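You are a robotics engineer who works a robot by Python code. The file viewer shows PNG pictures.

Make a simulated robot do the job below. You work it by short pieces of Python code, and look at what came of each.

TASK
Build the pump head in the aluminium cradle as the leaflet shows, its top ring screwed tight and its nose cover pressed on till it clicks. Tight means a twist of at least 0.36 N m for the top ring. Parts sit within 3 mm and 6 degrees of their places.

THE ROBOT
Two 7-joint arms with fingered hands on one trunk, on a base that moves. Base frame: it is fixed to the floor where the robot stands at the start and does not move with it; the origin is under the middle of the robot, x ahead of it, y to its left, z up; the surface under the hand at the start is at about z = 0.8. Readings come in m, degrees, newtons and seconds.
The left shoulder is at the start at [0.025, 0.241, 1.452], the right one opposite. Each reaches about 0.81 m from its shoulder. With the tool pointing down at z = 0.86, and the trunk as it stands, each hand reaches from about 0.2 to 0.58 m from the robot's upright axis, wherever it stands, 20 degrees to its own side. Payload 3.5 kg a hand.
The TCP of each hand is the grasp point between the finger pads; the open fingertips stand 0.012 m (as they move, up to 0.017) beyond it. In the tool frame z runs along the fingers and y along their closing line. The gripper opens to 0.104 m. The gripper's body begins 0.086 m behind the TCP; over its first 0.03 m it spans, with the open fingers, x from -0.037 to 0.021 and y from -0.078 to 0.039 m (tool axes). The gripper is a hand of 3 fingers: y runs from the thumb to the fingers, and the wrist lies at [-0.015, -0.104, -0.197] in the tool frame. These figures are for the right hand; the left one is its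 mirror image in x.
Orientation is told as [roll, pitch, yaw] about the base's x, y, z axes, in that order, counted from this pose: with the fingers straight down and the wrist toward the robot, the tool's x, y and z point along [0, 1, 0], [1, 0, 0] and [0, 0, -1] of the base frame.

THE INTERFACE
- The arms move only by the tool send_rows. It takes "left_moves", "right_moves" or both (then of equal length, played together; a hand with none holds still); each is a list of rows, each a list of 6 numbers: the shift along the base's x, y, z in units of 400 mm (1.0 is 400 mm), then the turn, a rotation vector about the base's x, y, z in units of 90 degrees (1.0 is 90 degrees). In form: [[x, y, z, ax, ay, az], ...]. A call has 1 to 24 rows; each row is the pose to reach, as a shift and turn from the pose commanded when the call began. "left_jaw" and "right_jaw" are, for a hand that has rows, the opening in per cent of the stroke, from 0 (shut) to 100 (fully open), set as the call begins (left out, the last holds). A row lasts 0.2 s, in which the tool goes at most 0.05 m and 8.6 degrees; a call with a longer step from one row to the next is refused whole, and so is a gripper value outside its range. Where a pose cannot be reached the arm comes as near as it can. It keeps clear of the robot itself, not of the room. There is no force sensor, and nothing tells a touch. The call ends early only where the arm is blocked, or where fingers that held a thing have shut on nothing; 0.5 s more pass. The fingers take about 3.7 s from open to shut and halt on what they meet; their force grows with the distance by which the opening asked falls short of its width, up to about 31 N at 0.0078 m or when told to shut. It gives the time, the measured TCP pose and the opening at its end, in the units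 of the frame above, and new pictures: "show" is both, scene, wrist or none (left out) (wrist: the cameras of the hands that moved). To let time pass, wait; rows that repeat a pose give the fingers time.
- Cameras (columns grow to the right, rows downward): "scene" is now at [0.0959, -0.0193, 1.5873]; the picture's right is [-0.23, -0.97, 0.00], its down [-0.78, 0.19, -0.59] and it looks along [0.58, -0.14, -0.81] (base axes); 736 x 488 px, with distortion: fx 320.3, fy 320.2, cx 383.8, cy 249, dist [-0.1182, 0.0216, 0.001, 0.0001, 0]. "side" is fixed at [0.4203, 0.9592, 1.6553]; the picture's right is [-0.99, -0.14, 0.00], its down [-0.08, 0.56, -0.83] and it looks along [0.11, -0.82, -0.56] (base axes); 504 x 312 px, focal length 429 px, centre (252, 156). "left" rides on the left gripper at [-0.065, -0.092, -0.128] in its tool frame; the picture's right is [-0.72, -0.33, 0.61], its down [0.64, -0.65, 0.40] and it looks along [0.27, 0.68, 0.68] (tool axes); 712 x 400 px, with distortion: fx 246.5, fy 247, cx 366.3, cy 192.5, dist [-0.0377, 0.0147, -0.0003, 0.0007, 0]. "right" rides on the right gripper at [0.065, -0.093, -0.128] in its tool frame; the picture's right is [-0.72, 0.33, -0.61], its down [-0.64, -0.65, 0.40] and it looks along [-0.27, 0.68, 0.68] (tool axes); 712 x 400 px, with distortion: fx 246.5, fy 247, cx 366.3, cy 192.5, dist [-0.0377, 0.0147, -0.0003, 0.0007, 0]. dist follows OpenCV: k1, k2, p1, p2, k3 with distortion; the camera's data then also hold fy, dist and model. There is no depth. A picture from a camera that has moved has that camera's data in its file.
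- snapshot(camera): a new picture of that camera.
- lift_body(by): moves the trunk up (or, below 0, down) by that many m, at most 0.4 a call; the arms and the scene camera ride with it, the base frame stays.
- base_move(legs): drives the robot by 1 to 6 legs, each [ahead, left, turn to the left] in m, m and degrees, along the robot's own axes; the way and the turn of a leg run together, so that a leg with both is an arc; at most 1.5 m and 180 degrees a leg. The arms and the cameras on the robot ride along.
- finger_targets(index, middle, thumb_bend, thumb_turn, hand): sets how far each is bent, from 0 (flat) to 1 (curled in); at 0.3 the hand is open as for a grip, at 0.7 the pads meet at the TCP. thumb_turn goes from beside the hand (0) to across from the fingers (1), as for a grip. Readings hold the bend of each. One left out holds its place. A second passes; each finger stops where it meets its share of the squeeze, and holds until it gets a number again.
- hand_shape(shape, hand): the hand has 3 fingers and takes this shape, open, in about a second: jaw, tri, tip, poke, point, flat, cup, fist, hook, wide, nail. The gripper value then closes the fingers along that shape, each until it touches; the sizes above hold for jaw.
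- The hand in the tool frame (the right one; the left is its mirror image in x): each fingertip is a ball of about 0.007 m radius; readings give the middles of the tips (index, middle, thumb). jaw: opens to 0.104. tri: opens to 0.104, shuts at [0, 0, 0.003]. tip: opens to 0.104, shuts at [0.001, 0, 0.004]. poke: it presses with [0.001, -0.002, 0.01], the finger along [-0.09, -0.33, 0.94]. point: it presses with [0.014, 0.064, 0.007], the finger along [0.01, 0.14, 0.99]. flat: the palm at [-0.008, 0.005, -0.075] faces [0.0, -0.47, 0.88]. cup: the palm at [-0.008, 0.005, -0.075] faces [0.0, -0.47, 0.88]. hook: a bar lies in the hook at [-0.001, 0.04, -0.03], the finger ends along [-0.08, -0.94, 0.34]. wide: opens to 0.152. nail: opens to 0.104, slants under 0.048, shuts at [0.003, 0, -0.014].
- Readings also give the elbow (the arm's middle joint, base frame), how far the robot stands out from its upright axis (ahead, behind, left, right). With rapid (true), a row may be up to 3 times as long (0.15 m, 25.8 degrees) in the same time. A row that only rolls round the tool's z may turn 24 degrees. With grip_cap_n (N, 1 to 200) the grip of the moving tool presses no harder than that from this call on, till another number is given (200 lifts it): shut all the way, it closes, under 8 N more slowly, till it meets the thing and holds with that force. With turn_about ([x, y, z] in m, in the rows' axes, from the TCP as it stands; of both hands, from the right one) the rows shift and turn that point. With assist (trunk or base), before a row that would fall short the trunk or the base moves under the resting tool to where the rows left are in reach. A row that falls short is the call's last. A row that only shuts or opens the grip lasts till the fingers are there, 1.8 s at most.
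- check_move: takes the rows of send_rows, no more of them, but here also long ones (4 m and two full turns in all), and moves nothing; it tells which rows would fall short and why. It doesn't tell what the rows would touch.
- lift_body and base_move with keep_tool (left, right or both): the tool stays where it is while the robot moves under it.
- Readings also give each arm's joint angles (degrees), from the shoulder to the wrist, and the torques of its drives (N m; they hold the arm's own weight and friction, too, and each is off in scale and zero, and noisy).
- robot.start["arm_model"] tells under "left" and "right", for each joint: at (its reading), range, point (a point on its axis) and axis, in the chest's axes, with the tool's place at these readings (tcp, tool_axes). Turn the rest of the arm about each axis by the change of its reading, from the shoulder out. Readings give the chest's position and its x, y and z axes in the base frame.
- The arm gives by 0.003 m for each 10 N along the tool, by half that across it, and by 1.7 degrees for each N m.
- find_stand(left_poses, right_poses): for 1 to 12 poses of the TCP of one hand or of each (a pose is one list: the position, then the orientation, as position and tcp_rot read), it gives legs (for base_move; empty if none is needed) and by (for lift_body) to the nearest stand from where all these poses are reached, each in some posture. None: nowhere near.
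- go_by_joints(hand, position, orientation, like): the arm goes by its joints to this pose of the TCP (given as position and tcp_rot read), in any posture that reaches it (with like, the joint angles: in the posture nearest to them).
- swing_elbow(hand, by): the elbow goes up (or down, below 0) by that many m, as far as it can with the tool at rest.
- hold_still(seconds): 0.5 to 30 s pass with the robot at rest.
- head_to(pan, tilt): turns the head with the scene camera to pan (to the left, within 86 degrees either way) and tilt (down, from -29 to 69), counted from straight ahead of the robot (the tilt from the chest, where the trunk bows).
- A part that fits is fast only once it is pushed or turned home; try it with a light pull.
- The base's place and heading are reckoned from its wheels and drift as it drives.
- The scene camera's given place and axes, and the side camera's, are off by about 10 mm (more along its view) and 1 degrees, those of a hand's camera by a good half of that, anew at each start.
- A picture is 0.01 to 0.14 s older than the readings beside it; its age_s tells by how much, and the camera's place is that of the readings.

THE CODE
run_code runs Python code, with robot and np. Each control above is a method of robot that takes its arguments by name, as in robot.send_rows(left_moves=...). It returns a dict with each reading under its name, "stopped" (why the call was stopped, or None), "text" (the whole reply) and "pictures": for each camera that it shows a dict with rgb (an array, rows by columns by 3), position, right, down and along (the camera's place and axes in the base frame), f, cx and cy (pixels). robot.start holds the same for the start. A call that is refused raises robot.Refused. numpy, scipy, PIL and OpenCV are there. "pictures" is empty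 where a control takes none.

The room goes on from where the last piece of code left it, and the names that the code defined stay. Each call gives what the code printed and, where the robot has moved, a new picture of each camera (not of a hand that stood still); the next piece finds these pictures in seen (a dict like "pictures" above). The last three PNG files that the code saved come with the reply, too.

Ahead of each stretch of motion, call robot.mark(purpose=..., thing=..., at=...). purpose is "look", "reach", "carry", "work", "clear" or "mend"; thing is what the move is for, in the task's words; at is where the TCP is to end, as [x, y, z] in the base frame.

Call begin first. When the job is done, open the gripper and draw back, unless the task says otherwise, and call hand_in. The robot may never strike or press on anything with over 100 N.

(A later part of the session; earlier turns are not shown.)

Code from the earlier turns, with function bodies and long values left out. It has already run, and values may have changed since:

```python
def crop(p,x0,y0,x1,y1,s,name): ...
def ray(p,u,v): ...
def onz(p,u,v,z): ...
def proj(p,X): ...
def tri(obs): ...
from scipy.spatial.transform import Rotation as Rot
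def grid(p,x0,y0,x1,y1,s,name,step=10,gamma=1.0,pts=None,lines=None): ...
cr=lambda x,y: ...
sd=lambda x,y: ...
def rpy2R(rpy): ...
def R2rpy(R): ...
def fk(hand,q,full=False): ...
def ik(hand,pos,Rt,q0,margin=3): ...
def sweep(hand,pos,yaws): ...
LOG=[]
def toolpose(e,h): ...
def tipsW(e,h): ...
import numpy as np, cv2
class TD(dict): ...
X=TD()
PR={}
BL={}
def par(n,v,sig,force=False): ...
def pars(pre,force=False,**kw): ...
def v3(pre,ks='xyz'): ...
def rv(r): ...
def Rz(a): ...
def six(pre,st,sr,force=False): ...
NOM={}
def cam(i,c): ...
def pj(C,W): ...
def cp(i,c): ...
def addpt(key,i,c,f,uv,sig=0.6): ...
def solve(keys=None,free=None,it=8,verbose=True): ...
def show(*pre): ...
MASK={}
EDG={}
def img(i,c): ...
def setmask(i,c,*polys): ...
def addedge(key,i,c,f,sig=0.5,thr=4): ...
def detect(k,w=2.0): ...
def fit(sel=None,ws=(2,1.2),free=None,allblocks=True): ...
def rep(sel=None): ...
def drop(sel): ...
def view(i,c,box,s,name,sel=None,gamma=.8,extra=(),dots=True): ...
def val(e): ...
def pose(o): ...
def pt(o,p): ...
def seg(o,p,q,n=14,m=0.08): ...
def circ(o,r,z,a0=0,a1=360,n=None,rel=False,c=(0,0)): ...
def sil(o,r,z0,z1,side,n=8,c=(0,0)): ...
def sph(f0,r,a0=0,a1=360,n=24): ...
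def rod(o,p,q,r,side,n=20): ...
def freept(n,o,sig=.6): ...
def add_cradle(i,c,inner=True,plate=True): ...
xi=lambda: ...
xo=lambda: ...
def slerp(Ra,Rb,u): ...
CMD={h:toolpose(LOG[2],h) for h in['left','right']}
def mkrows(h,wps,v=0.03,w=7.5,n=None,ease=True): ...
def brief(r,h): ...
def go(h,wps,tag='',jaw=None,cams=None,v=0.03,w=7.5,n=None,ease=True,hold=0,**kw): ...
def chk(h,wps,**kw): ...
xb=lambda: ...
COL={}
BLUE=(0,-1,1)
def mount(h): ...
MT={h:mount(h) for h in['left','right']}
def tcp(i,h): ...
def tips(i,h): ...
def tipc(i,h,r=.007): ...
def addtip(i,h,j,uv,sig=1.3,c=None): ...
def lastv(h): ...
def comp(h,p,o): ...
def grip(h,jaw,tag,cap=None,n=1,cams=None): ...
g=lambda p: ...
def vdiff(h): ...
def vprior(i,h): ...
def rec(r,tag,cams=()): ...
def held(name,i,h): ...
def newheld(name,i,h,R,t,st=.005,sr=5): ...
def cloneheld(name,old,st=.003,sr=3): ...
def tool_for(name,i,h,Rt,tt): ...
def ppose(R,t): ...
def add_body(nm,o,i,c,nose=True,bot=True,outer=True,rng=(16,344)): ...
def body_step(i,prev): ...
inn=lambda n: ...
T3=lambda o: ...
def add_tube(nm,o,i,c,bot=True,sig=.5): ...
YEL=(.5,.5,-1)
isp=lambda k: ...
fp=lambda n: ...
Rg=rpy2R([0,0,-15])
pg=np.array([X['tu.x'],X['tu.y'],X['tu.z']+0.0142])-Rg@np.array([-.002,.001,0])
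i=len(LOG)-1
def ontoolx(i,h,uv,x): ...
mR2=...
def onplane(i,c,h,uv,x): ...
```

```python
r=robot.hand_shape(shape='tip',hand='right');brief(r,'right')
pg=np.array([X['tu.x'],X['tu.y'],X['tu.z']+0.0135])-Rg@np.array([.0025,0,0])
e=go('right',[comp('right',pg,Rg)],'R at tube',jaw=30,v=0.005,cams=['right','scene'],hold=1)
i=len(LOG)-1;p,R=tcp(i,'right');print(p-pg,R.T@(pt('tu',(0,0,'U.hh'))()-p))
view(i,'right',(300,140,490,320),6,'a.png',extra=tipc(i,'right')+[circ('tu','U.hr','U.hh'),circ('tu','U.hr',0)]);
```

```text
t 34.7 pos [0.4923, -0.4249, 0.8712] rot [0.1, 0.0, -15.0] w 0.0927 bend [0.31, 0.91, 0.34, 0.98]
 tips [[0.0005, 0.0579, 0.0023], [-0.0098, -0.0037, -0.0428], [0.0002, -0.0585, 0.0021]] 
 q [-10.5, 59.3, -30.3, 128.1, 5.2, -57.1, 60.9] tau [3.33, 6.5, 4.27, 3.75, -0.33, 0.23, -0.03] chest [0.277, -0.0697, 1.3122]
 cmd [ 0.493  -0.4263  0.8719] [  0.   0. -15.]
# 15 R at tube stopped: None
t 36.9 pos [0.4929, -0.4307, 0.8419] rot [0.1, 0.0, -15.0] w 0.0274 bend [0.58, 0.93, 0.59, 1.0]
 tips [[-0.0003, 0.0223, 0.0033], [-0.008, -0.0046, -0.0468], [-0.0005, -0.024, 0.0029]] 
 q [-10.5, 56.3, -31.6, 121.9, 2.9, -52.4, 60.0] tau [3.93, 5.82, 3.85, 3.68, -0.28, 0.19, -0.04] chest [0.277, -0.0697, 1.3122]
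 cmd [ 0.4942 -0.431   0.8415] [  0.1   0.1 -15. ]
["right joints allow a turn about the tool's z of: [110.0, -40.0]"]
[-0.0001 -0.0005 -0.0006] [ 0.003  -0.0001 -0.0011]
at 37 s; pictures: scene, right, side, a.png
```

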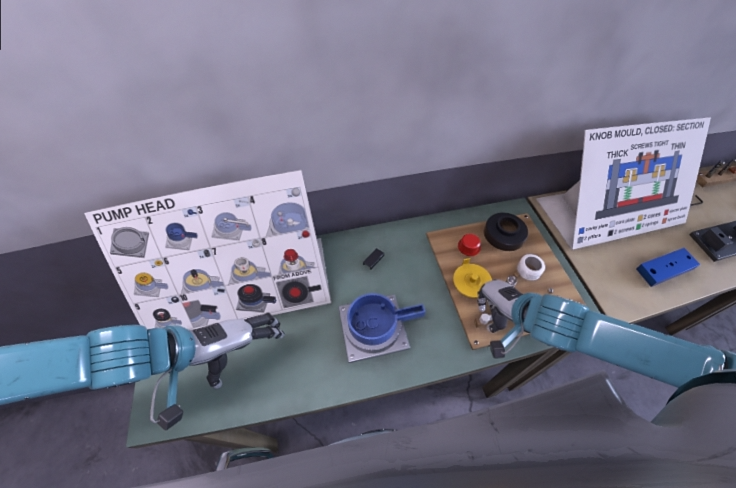

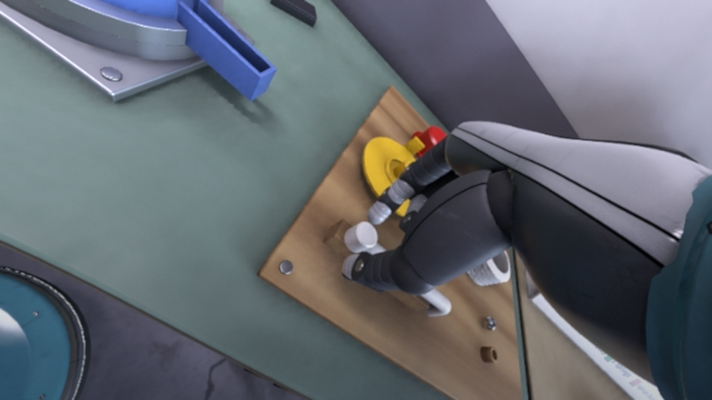

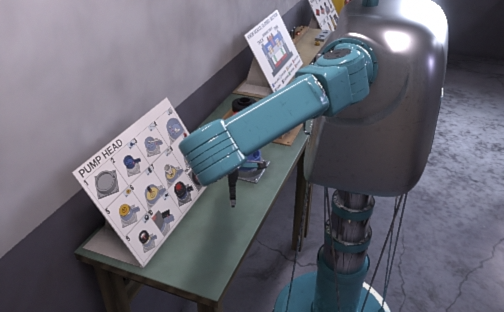

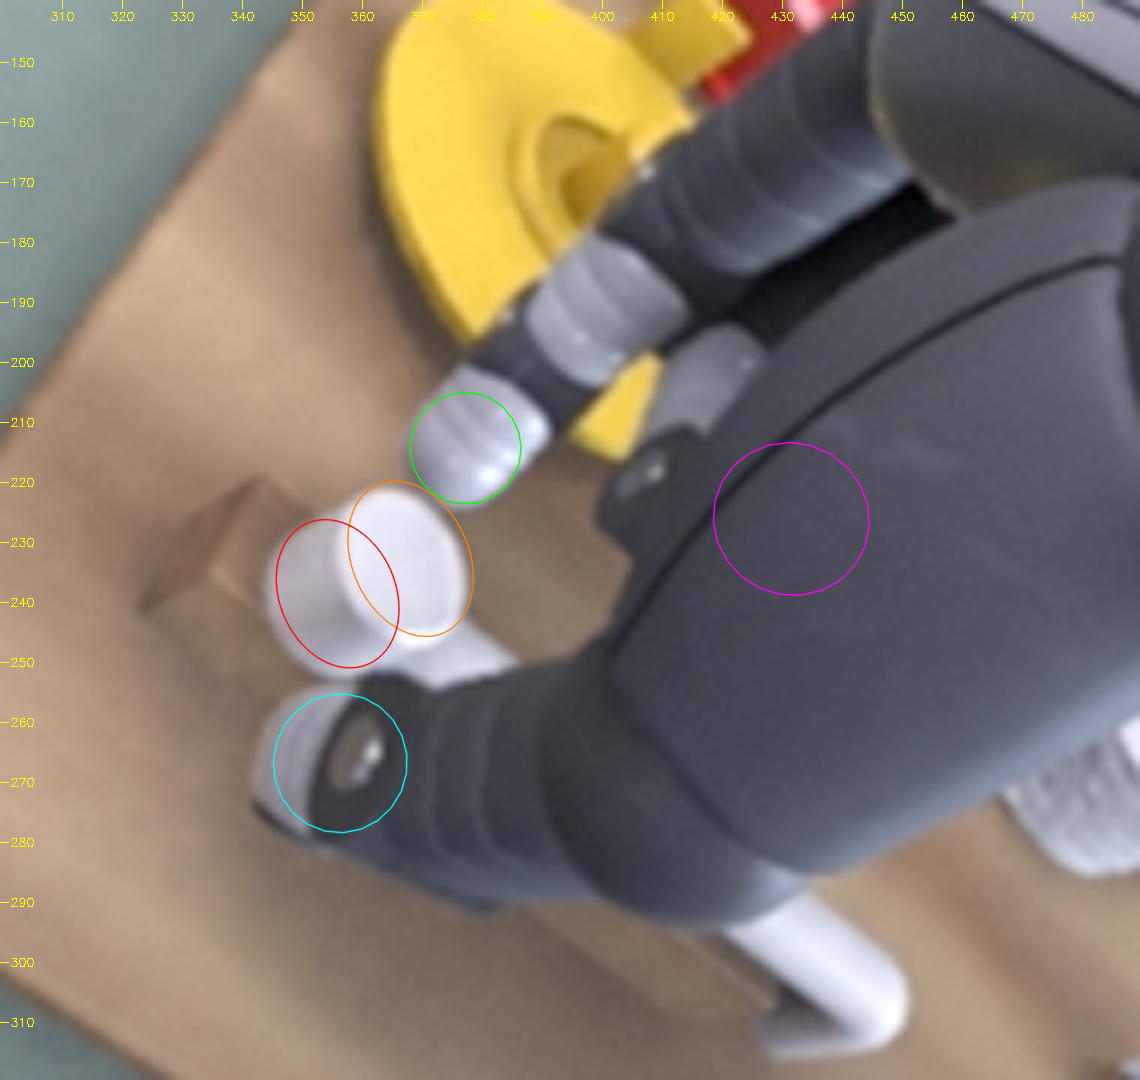

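```python
mR3=[(712,165),(600,135),(470,115),(440,133),(400,168),(374,198),(365,212),(372,226),(385,226),(398,212),(398,245),(372,252),(358,249),(345,257),(338,275),(375,295),(400,294),(420,296),(445,286),(508,250),(540,315),(650,400),(712,400)]
setmask(15,'right',mR3)
def add_tube2(nm,o,i,c='right'):
    addedge(nm+'.top',i,c,circ(o,'U.hr','U.hh',0,360,30,rel=True));addedge(nm+'.bot',i,c,circ(o,'U.hr',0,-85,60,14,rel=True))
    addedge(nm+'.r2',i,c,rod(o,(.076,0,'U.az'),(.092,0,'U.az'),'U.r',1,8));addedge(nm+'.r3',i,c,rod(o,(.080,0,'U.az'),(.095,0,'U.az'),'U.r',-1,8))
    addedge(nm+'.r4',i,c,rod(o,(.015,0,'U.az'),(.022,0,'U.az'),'U.r',-1,5))
    addedge(nm+'.d1',i,c,sil(o,'U.r',-.012,.002,1,c=('U.L',0)))
add_tube2('tu','tu',15)
addedge('ye.r',15,'right',circ('ye','Y.r',0,20,150),sig=1);COL[15,'right','ye.r']=YEL
addedge('bc.nbot',15,'right',seg('bc',(.065,'-B.nw',0),(.106,'-B.nw',0),20,0));addedge('bc.ne0',15,'right',seg('bc',('B.L',-.007,0),('B.L',.007,0),8,0))
addtip(15,'right',0,(377,214.7),.8)
fit(lambda k:k[0]==15,ws=(3,2,1.2));show('mright','tu','U','v15right')
p,R=tcp(15,'right');print(R.T@(pt('tu',(0,0,'U.hh'))()-p))
view(15,'right',(300,140,490,320),6,'a.png');vdiff('right')
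```

```text
n 5220 params 286 med|r| 0.25
n 5220 params 286 med|r| 0.25
n 5220 params 286 med|r| 0.25
mright x=-5.69(0.44) y=4.87(0.47) z=-0.31(0.76) a=-0.11(0.11) b=-0.34(0.09) c=-0.01(0.07)
tu x=493.89(0.48) y=-428.63(0.46) z=826.63(0.64) c=-104.63(0.12)
U hr=9.16(0.05) hh=14.01(0.20) r=5.45(0.03) az=4.90(0.26) L=99.41(0.24) dn=-14.25(0.85)
v15right x=0.43(0.30) y=0.34(0.33) z=1.01(0.33) a=-0.01(0.06) b=0.12(0.06) c=0.02(0.05)
[ 0.0029 -0.0003  0.0002]
0 tcp-cam [-0.17  0.41 -1.11] [-0.21  0.   -0.04] fit [-0.09  0.18 -0.04] [-0.04 -0.05 -0.05]
1 tcp-cam [-0.61  0.01  0.82] [ 0.12  0.02 -0.03] fit [ 0.07 -0.06 -0.32] [ 0.1  -0.   -0.02]
2 tcp-cam [-0.11 -0.49  0.12] [ 0.09 -0.02  0.05] fit [-1.01 -0.27  0.22] [-0.07  0.01  0.12]
14 tcp-cam [ 1.23  1.49 -0.25] [ 0.07 -0.03  0.03] fit [ 0.43  0.48 -0.55] [ 0.06 -0.04 -0.07]
15 tcp-cam [-0.11  1.01  2.12] [0.03 0.13 0.07] fit [0.43 0.34 1.01] [-0.01  0.12  0.02]
at 37 s; pictures: a.png
```

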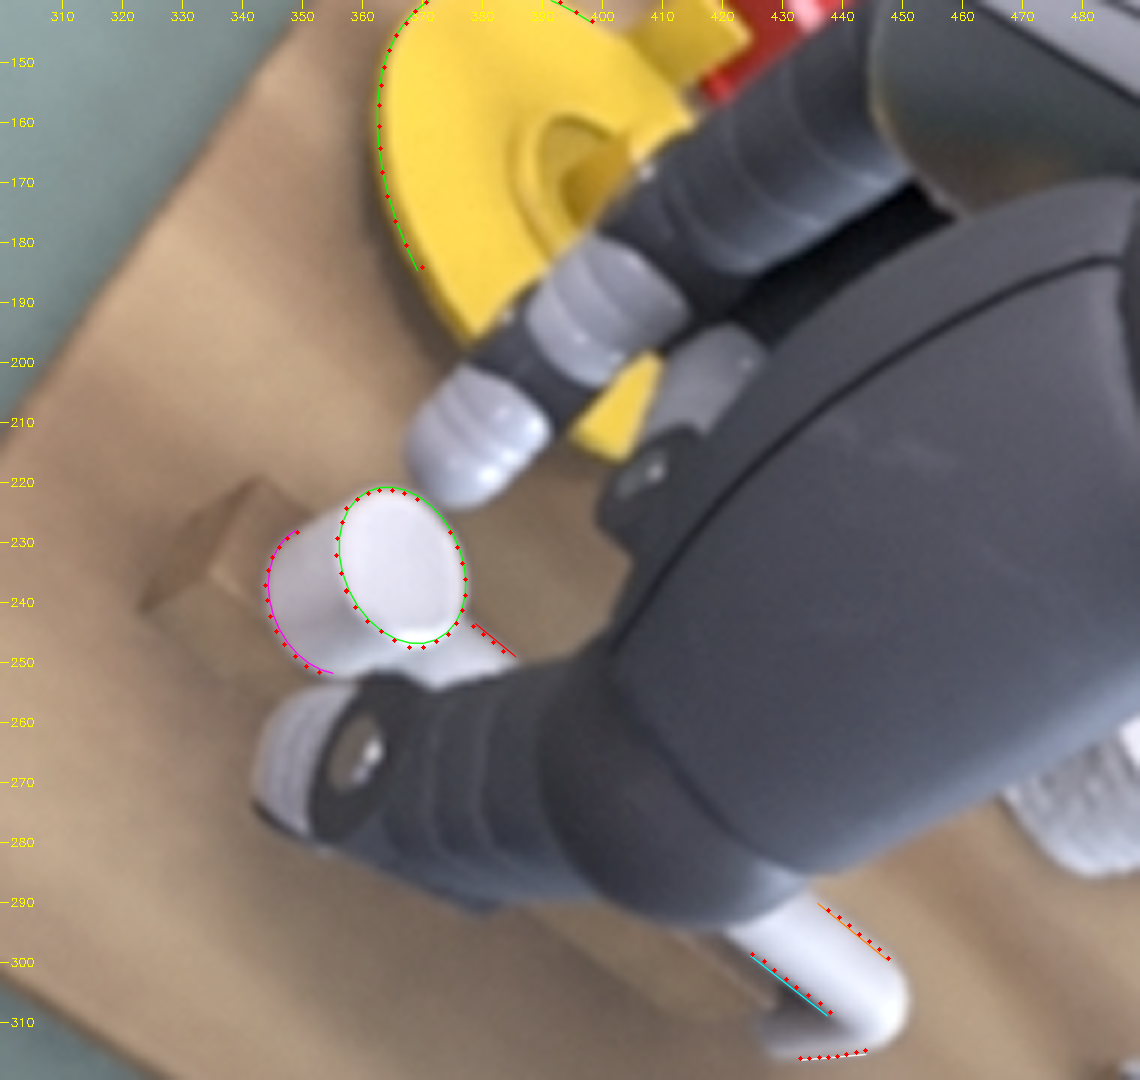

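```python
def vprior(i,h):
    cam(i,h);e=LOG[i];p,R=toolpose(e,h);a,M=MT[h];Rc,t,_=NOM[i,h]
    d=np.clip(p+R@a-t,-.0025,.0025)*.5;r=Rot.from_matrix(R@M.T@Rc).as_rotvec()*.5
    for k,v in zip('xyzabc',np.r_[d,r]):
        n='v%d%s.%s'%(i,h,k);PR[n]=(v,0.0005 if k in'xyz' else np.radians(.06))
        if not any(kk[:2]==(i,h) for kk in BL): X[n]=v
for (i,h) in list(NOM):
    if h in('left','right'): vprior(i,h)
p0=CMD['right'][0]
e=go('right',[(p0+Rg@np.array([.0030,0,.0012]),None)],'R centre',cams=[],n=1)
e=grip('right',0,'R grip tube',cap=10,cams=['right','scene'])
i=len(LOG)-1;p,R=tcp(i,'right');print(R.T@(pt('tu',(0,0,'U.hh'))()-p))
view(i,'right',(300,140,490,330),6,'a.png',extra=tipc(i,'right')+[EDG[k][0] for k in EDG if k[0]==15 and k[2].startswith('tu')]);
```

```text
# 16 R centre stopped: None
t 37.4 pos [0.4922, -0.4276, 0.8401] rot [0.1, 0.0, -15.0] w 0.0274 bend [0.58, 0.93, 0.59, 1.0]
 tips [[-0.0003, 0.0223, 0.0033], [-0.008, -0.0046, -0.0468], [-0.0005, -0.024, 0.0029]] 
 q [-10.3, 55.6, -31.9, 121.8, 2.5, -52.8, 59.8] tau [3.88, 5.7, 4.0, 3.98, -0.35, 0.17, -0.04] chest [0.277, -0.0697, 1.3122]
 cmd [ 0.495  -0.4281  0.8403] [  0.1   0.1 -15. ]
["right joints allow a turn about the tool's z of: [110.0, -40.0]"]
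# 17 R grip tube stopped: None
t 39.0 pos [0.4922, -0.4276, 0.8402] rot [0.1, 0.0, -15.0] w 0.0117 bend [0.65, 0.97, 0.65, 1.0]
 tips [[0.0008, 0.0125, 0.0035], [-0.0091, -0.0035, -0.054], [-0.0001, -0.0149, 0.0031]] 
 q [-10.3, 55.6, -31.9, 121.8, 2.5, -52.8, 59.8] tau [3.65, 5.82, 4.19, 3.63, -0.39, 0.2, -0.03] chest [0.277, -0.0697, 1.3122]
 cmd [ 0.495  -0.4281  0.8403] [  0.1   0.1 -15. ]
["right joints allow a turn about the tool's z of: [110.0, -40.0]"]
[-0.0005  0.0008 -0.0011]
at 39 s; pictures: scene, right, side, a.png
```

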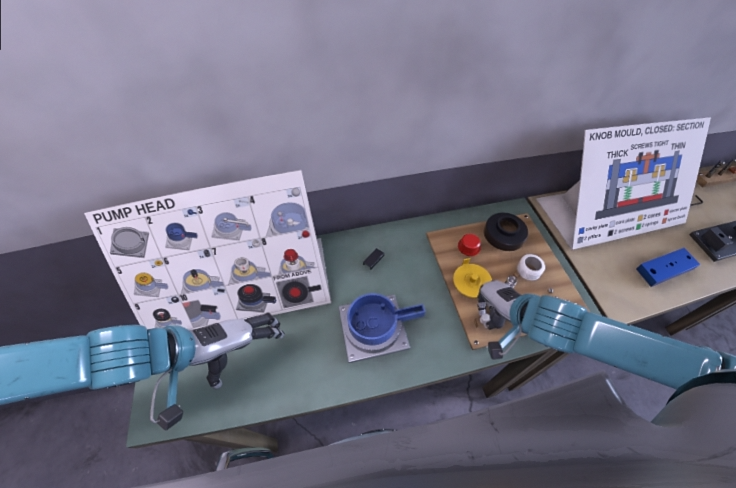

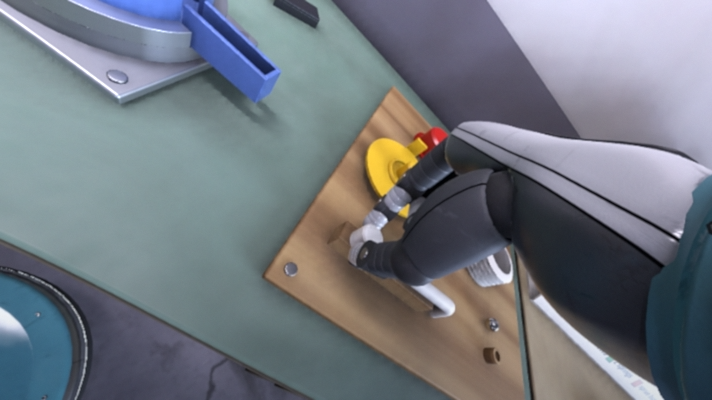

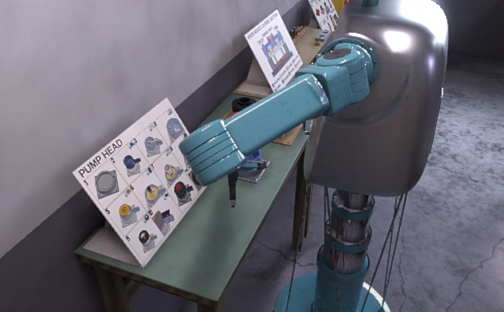

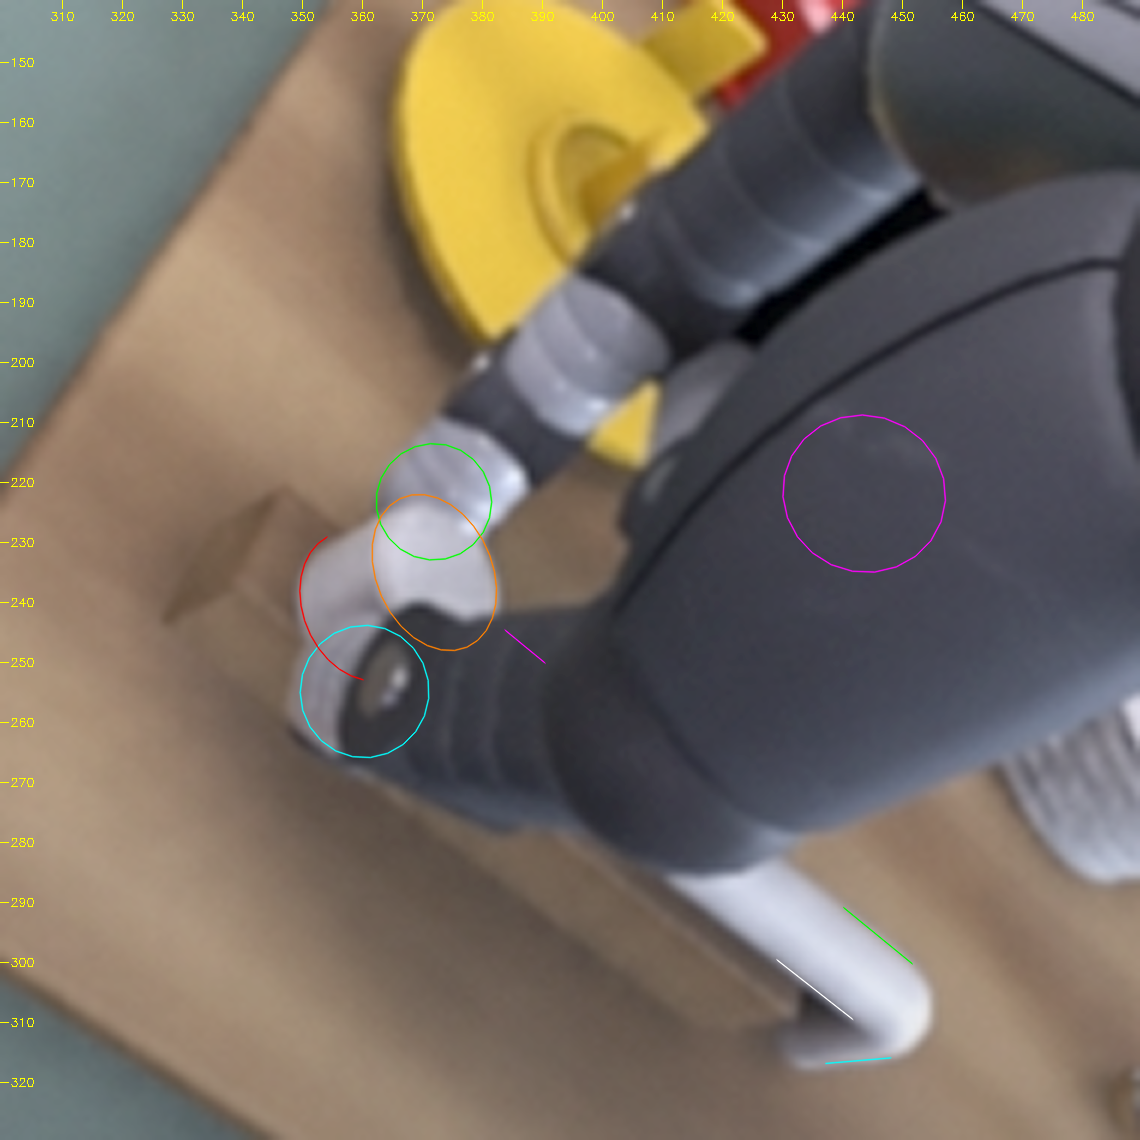

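```python
newheld('ht17',17,'right',*pose('tu'))
robot.mark(purpose='carry',thing='white tube into the body',at=[0.600,-0.220,0.840])
p0=CMD['right'][0]
e=go('right',[(p0+[0,0,.02],None)],'R lift tube',cams=['right','scene','left'],v=0.008)
i=len(LOG)-1;cloneheld('ht18','ht17',.002,5);o18=held('ht18',i,'right');add_tube2('ht18',o18,i)
view(i,'right',(300,140,490,330),6,'a.png');
```

```text
# 18 R lift tube stopped: None
t 40.1 pos [0.4935, -0.4285, 0.8597] rot [0.1, 0.0, -15.0] w 0.0117 bend [0.65, 1.0, 0.65, 1.0]
 tips [[0.0008, 0.0125, 0.0035], [-0.0085, -0.003, -0.0574], [-0.0001, -0.0149, 0.0031]] 
 q [-10.6, 58.0, -30.5, 125.7, 4.7, -55.4, 60.1] tau [3.85, 6.86, 4.27, 4.0, -0.28, 0.1, -0.05] chest [0.277, -0.0697, 1.3122]
 cmd [ 0.495  -0.4281  0.8603] [  0.1   0.1 -15. ]
["right joints allow a turn about the tool's z of: [100.0, -40.0]"]
at 40 s; pictures: scene, right, side, a.png
```

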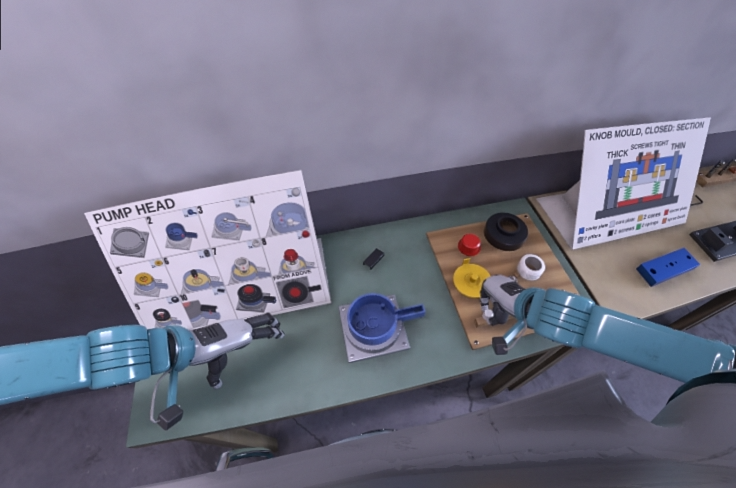

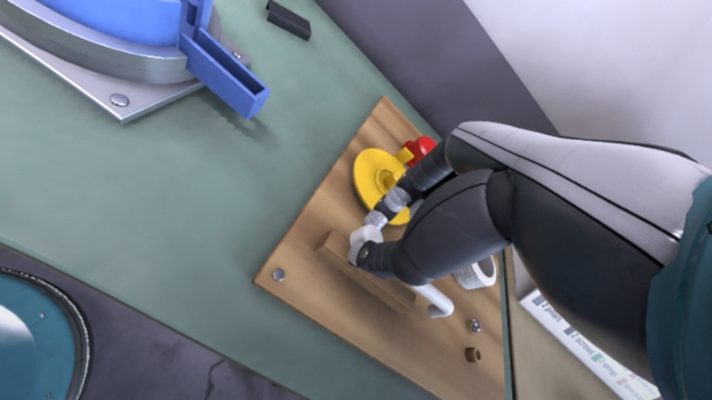

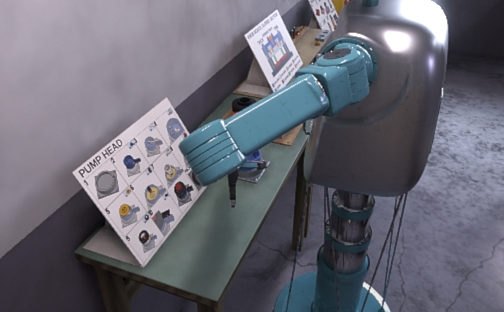

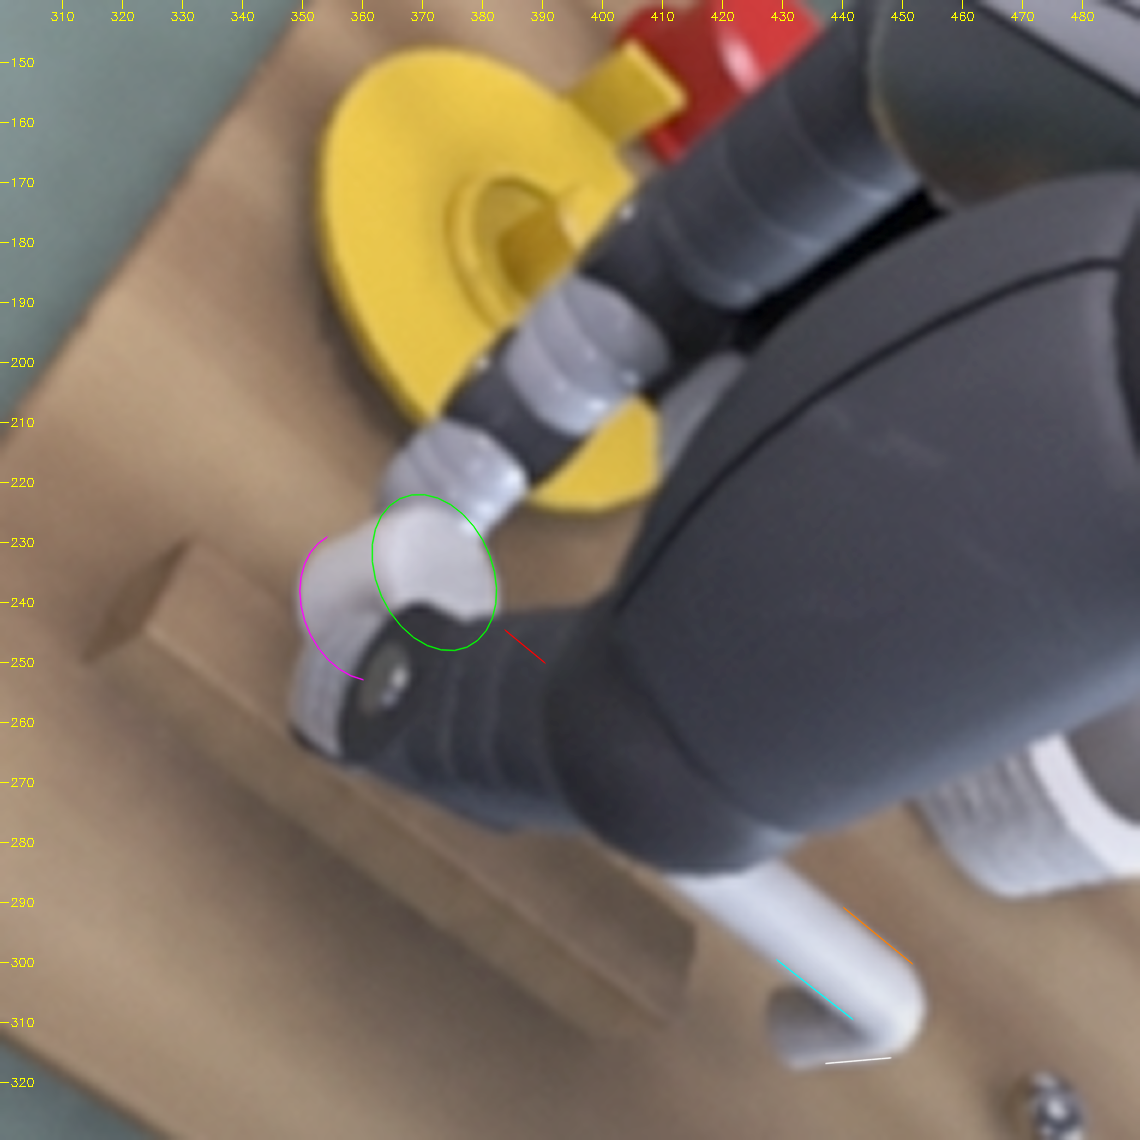

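```python
Rb,tb=pose('bc')
tg=tool_for('ht18',18,'right',Rb,tb+[0,0,.044]);tg=comp('right',*tg);p0=CMD['right'][0]
e=go('right',[(p0+[.015,.03,.03],None),(tg[0]+[-.006,-.012,.018],tg[1]),tg],'R tube over body',cams=['right','scene','left'],v=0.025,hold=1)
i=len(LOG)-1;cloneheld('ht19','ht18',.002,3);o19=held('ht19',i,'right');add_tube2('ht19',o19,i)
add_body('bc','bc',i,'right',bot=False)
view(i,'right',(270,150,490,360),5,'a.png');
add_tube2('ht19',o19,i,'left');view(i,'left',(300,0,460,120),7,'b.png',extra=tipc(i,'right'),gamma=.6);
view(i,'scene',(335,270,445,365),10,'c.png',extra=[EDG[k][0] for k in EDG if k[:2]==(19,'left')]);
```

```text
# 19 R tube over body stopped: None
t 43.0 pos [0.5992, -0.2203, 0.8776] rot [0.1, 0.0, -15.0] w 0.0115 bend [0.65, 1.0, 0.65, 1.0]
 tips [[0.0008, 0.0125, 0.0035], [-0.0085, -0.0021, -0.0591], [-0.0001, -0.0149, 0.0031]] 
 q [14.0, 16.1, -52.6, 113.4, -11.7, -85.0, 54.4] tau [6.25, -1.0, 2.92, 4.78, -0.31, 0.36, -0.08] chest [0.277, -0.0697, 1.312]
 cmd [ 0.6011 -0.2184  0.8785] [  0.1   0.1 -15.3]
["right joints allow a turn about the tool's z of: [40.0, -250.0]"]
at 43 s; pictures: scene, right, side, a.png, b.png, c.png
```

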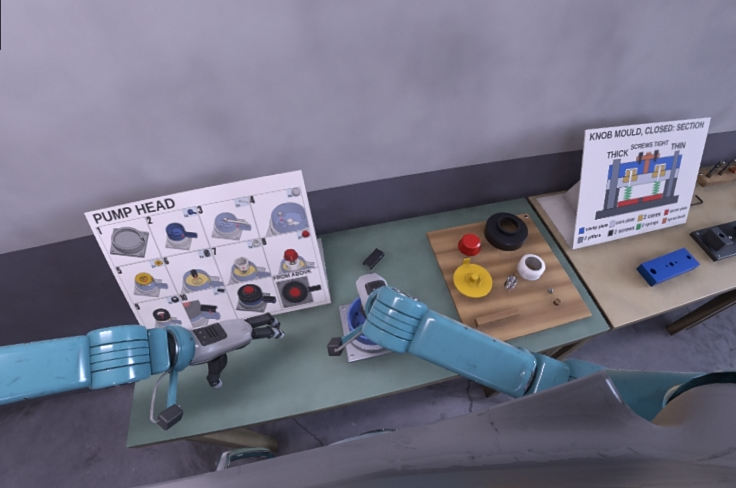

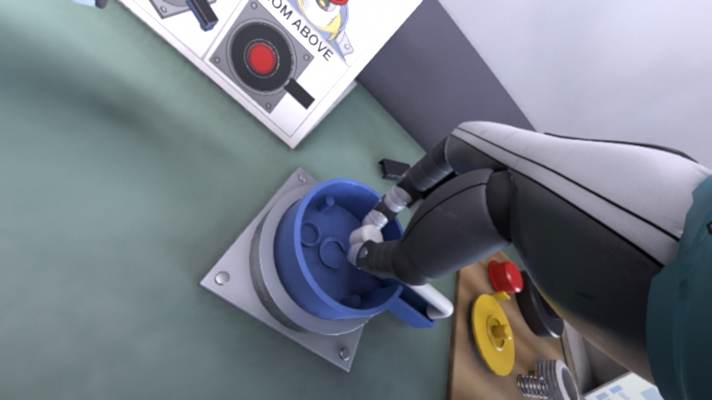

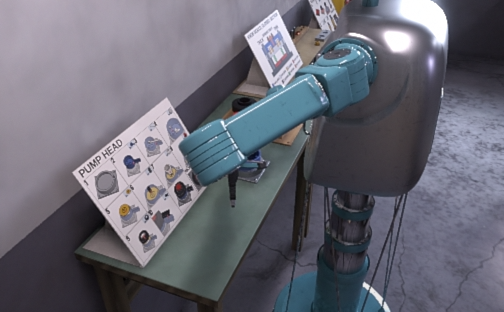

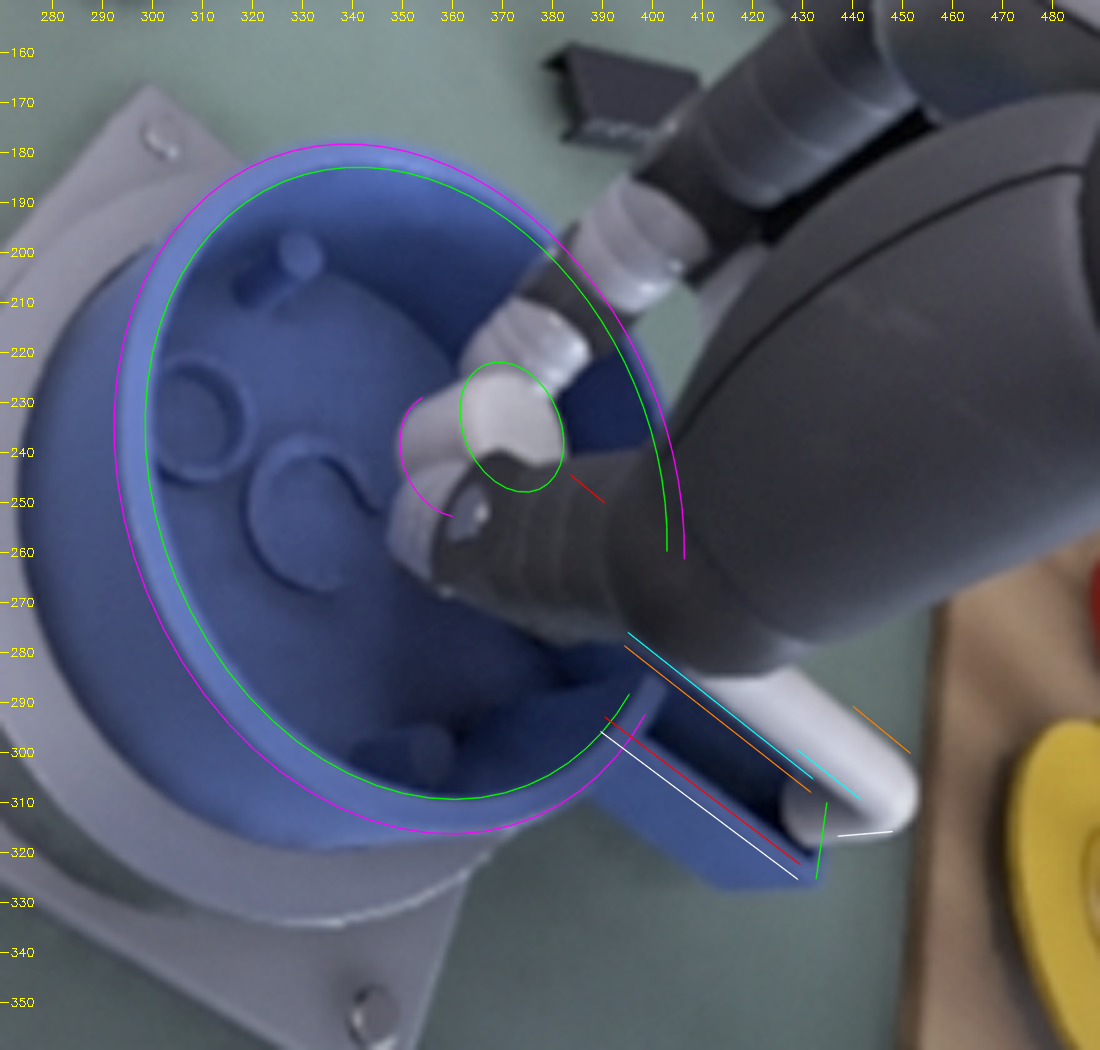

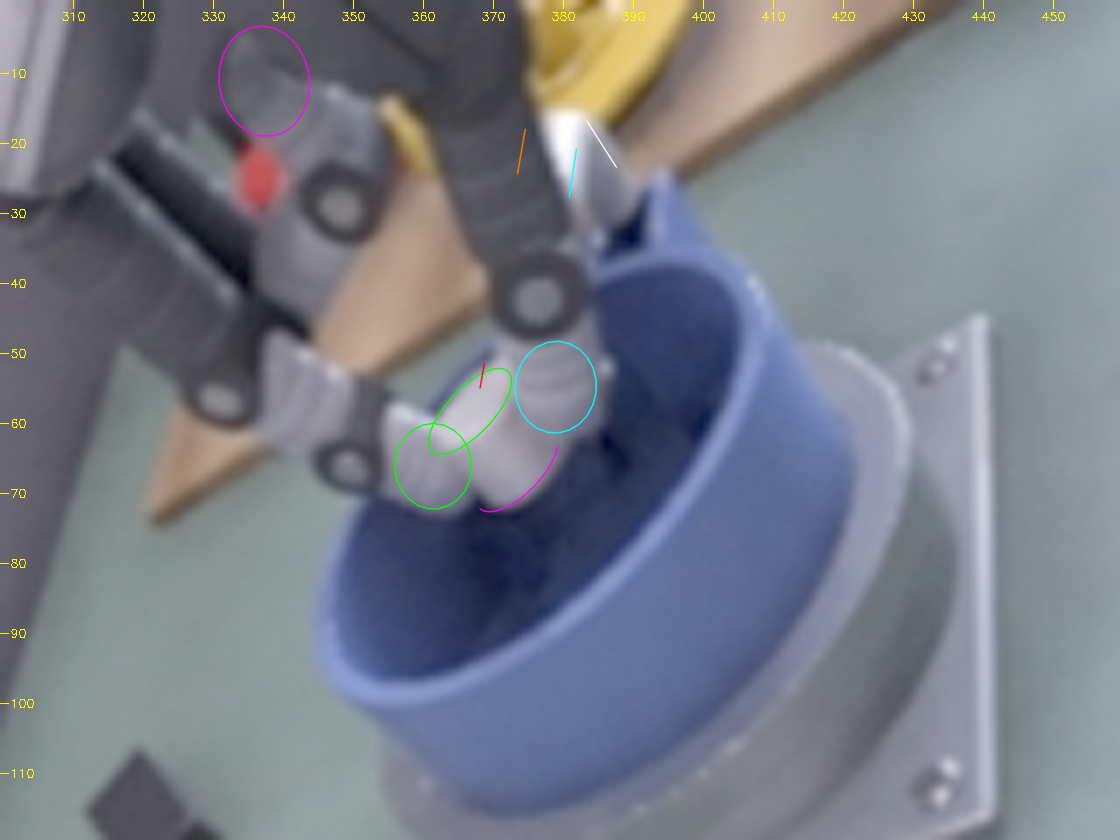

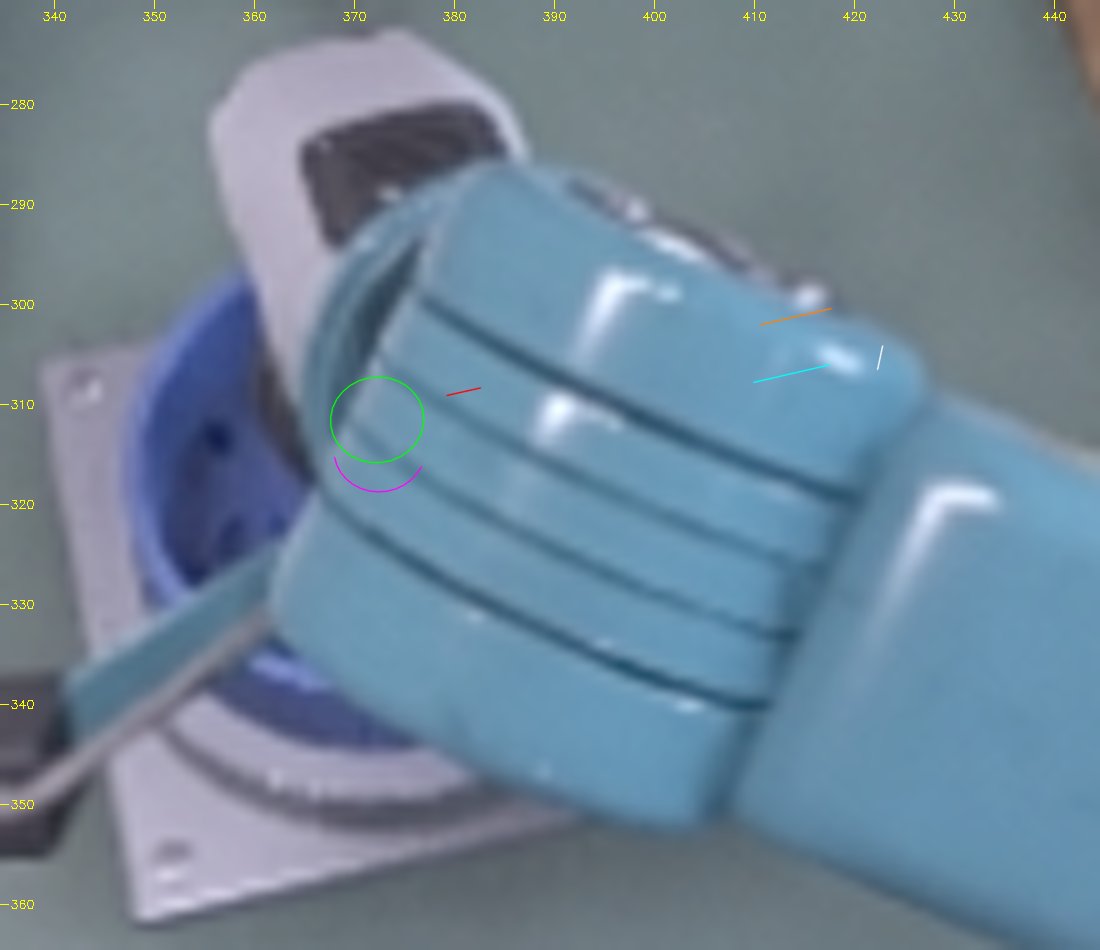

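```python
mR4=[(712,165),(600,135),(470,115),(440,135),(400,172),(370,206),(360,220),(364,224),(372,219),(380,227),(388,228),(400,215),(400,238),(378,242),(372,238),(362,239),(352,243),(345,255),(348,266),(380,282),(400,283),(415,288),(432,284),(508,250),(540,315),(650,400),(712,400)]
def add_tube3(nm,o,i):
    c='right';setmask(i,c,mR4);drop(lambda k:k[0]==i and k[2].startswith(nm))
    addedge(nm+'.top',i,c,circ(o,'U.hr','U.hh',90,270,18,rel=True));addedge(nm+'.bot',i,c,circ(o,'U.hr',0,-85,0,10,rel=True))
    addedge(nm+'.hs',i,c,sil(o,'U.hr',0,.011,-1))
    addedge(nm+'.r2',i,c,rod(o,(.062,0,'U.az'),(.088,0,'U.az'),'U.r',1,12));addedge(nm+'.r3',i,c,rod(o,(.072,0,'U.az'),(.094,0,'U.az'),'U.r',-1,10))
    addedge(nm+'.d1',i,c,sil(o,'U.r',-.012,.002,1,c=('U.L',0)));addedge(nm+'.dn',i,c,circ(o,'U.r','U.dn',-60,80,10,rel=True,c=('U.L',0)))
def left_static(i):
    MASK[i,'left']=MASK[5,'left']
    addedge('bc.inL',i,'left',circ('bc','B.ri','B.h',-100,100,rel=True))
    addedge('cr.foot',i,'left',circ('cr','cr.ro','cr.hp',-60,60,rel=True),sig=1)
    for s_ in(-1,1): addedge('bc.s%d'%s_,i,'left',sil('bc','B.ro',.02,'B.h',s_),sig=1);COL[i,'left','bc.s%d'%s_]=BLUE
add_tube3('ht19',o19,19);left_static(19)
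addedge('ht19.bot',19,'left',circ(o19,'U.hr',0,-70,50,10,rel=True));addedge('ht19.d1',19,'left',sil(o19,'U.r',-.012,.002,1,c=('U.L',0)))
addedge('ht19.dn',19,'left',circ(o19,'U.r','U.dn',0,80,6,rel=True,c=('U.L',0)))
drop(lambda k:k[:2]==(19,'right') and k[2] in('bc.na','bc.nb','bc.ne','bc.nd','bc.nc'))
def nose_right(i):
    addedge('bc.nc',i,'right',seg('bc',(.072,'-B.ni','B.nh'),(.102,'-B.ni','B.nh'),14,0));addedge('bc.nbot',i,'right',seg('bc',(.080,'-B.nw',0),(.108,'-B.nw',0),14,0))
    addedge('bc.nv',i,'right',seg('bc',('B.L','-B.nw',0.002),('B.L','-B.nw',.02),10,0));COL[i,'right','bc.nv']=COL[i,'right','bc.nbot']=BLUE
nose_right(19)
def plate(i,c,names='FLB'):
    for nm,a,b in[('F',(-.06,'-cr.w'),(.06,'-cr.w')),('L',('-cr.w',-.06),('-cr.w',-.02)),('L2',('-cr.w',.045),('-cr.w',.06)),('B',(-.06,'cr.w'),(-.045,'cr.w'))]:
        if nm[0] in names: addedge('cr.e'+nm,i,c,seg('cr',a+('cr.hp',),b+('cr.hp',),12,0),sig=1)
plate(19,'right','B');addedge('cr.outN',19,'right',circ('cr','cr.ro','cr.h',-60,80,rel=True),sig=1)
addpt('p.sBL',19,'right',pt('cr',('-cr.s','cr.s','cr.hs')),np.array([302,177]),1);addpt('p.sFR',19,'right',pt('cr',('cr.s','-cr.s','cr.hs')),np.array([344.5,353]),1)
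addpt('in.seat',19,'right',pt('bc',('B.bx',0,'B.hs')),np.array([309,233.5]),1)
addedge('in.ci',19,'right',circ('bc','B.cri','B.hc',55,110,8,c=('B.cx',0)))
addpt('in.p1',19,'right',pt('bc',(lambda:-X['B.pr']*.7071,lambda:X['B.pr']*.7071,'B.ph')),np.array([329.7,200.7]))
def rel(o,b='bc'):
    R,t=pose(o);Rb,tb=pose(b);return ppose(Rb.T@R,Rb.T@(t-tb))
fit(lambda k:k[0]==19,ws=(3,2,1.2));show('mright','bc','B','U','v19right','v19left','ht19')
print(rel(o19));Rb,tb=pose('bc');print('tip',Rb.T@(pt(o19,('U.L',0,'U.dn'))()-tb))
view(19,'right',(270,150,490,360),5,'a.png');view(19,'left',(300,0,460,120),7,'b.png',gamma=.6);
for n,uv,x in[('iPIP',(331,56.5),.013),('iDIP',(349.3,66),.010),('tIP',(376.5,42.5),.009),('mDIP',(348,28.5),-.002),('iPIP out',(330,61),.004),('iDIP out',(347,70),.002),('mid out',(338,64),.003),('t out IP',(385,40),0),('t out',(379,22),0),('t nail',(386.5,53),0),('t end',(383,62),0),('i end',(363,73),0),('mPIP low',(343,46),-.012)]: print(n,onplane(19,'left','right',uv,x))
```

```text
n 5587 params 304 med|r| 0.25
n 5587 params 304 med|r| 0.25
n 5587 params 304 med|r| 0.25
mright x=-5.94(0.38) y=5.13(0.38) z=-0.28(0.61) a=-0.20(0.08) b=-0.40(0.08) c=-0.07(0.06)
bc x=600.07(0.29) y=-219.54(0.28) z=821.25(0.54) c=-104.66(0.11)
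B ro=49.64(0.07) ri=45.63(0.06) h=43.11(0.17) L=110.62(0.14) nw=9.20(0.02) nh=23.34(0.14) sw=9.08(0.17) ni=6.61(0.02) hf=1.92(0.84) hs=7.62(0.72) bx=-25.49(0.54) bro=8.79(0.10) bri=5.99(0.07) cro=12.50(0.00) cri=10.06(0.11) hc=6.72(0.32) hx=91.71(0.23) Li=106.00(0.00) pr=39.63(0.33) ph=20.40(0.47) cx=-0.01(0.21)
U hr=9.16(0.05) hh=14.00(0.18) r=5.45(0.03) az=4.90(0.24) L=99.23(0.22) dn=-15.16(0.58)
v19right x=-0.90(0.33) y=0.20(0.32) z=-0.39(0.34) a=0.11(0.05) b=-0.03(0.05) c=-0.02(0.05)
v19left x=-0.17(0.35) y=-0.24(0.42) z=0.28(0.38) a=0.00(0.05) b=-0.03(0.06) c=-0.01(0.05)
ht19 x=-0.31(0.14) y=0.73(0.19) z=-2.23(0.67) a=0.41(0.87) b=-0.98(1.09) c=0.34(0.41)
(array([ 0.7, -1.6, 43.2]), array([ 0.43,  0.96, -0.15]))
tip [ 0.0996 -0.0009  0.0263]
iPIP [ 0.013   0.0285 -0.0339]
iDIP [ 0.01    0.0202 -0.0106]
tIP [ 0.009  -0.0254 -0.0165]
mDIP [-0.002  -0.0026 -0.0419]
iPIP out [ 0.004   0.0403 -0.0262]
iDIP out [ 0.002   0.032  -0.0037]
mid out [ 0.003   0.0353 -0.0171]
t out IP [ 0.     -0.0309 -0.0093]
t out [ 0.     -0.0366 -0.0293]
t nail [ 0.     -0.0235  0.005 ]
t end [ 0.     -0.0132  0.0127]
i end [0.     0.0182 0.0122]
mPIP low [-0.012   0.0225 -0.0253]
at 43 s; pictures: a.png, b.png
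```

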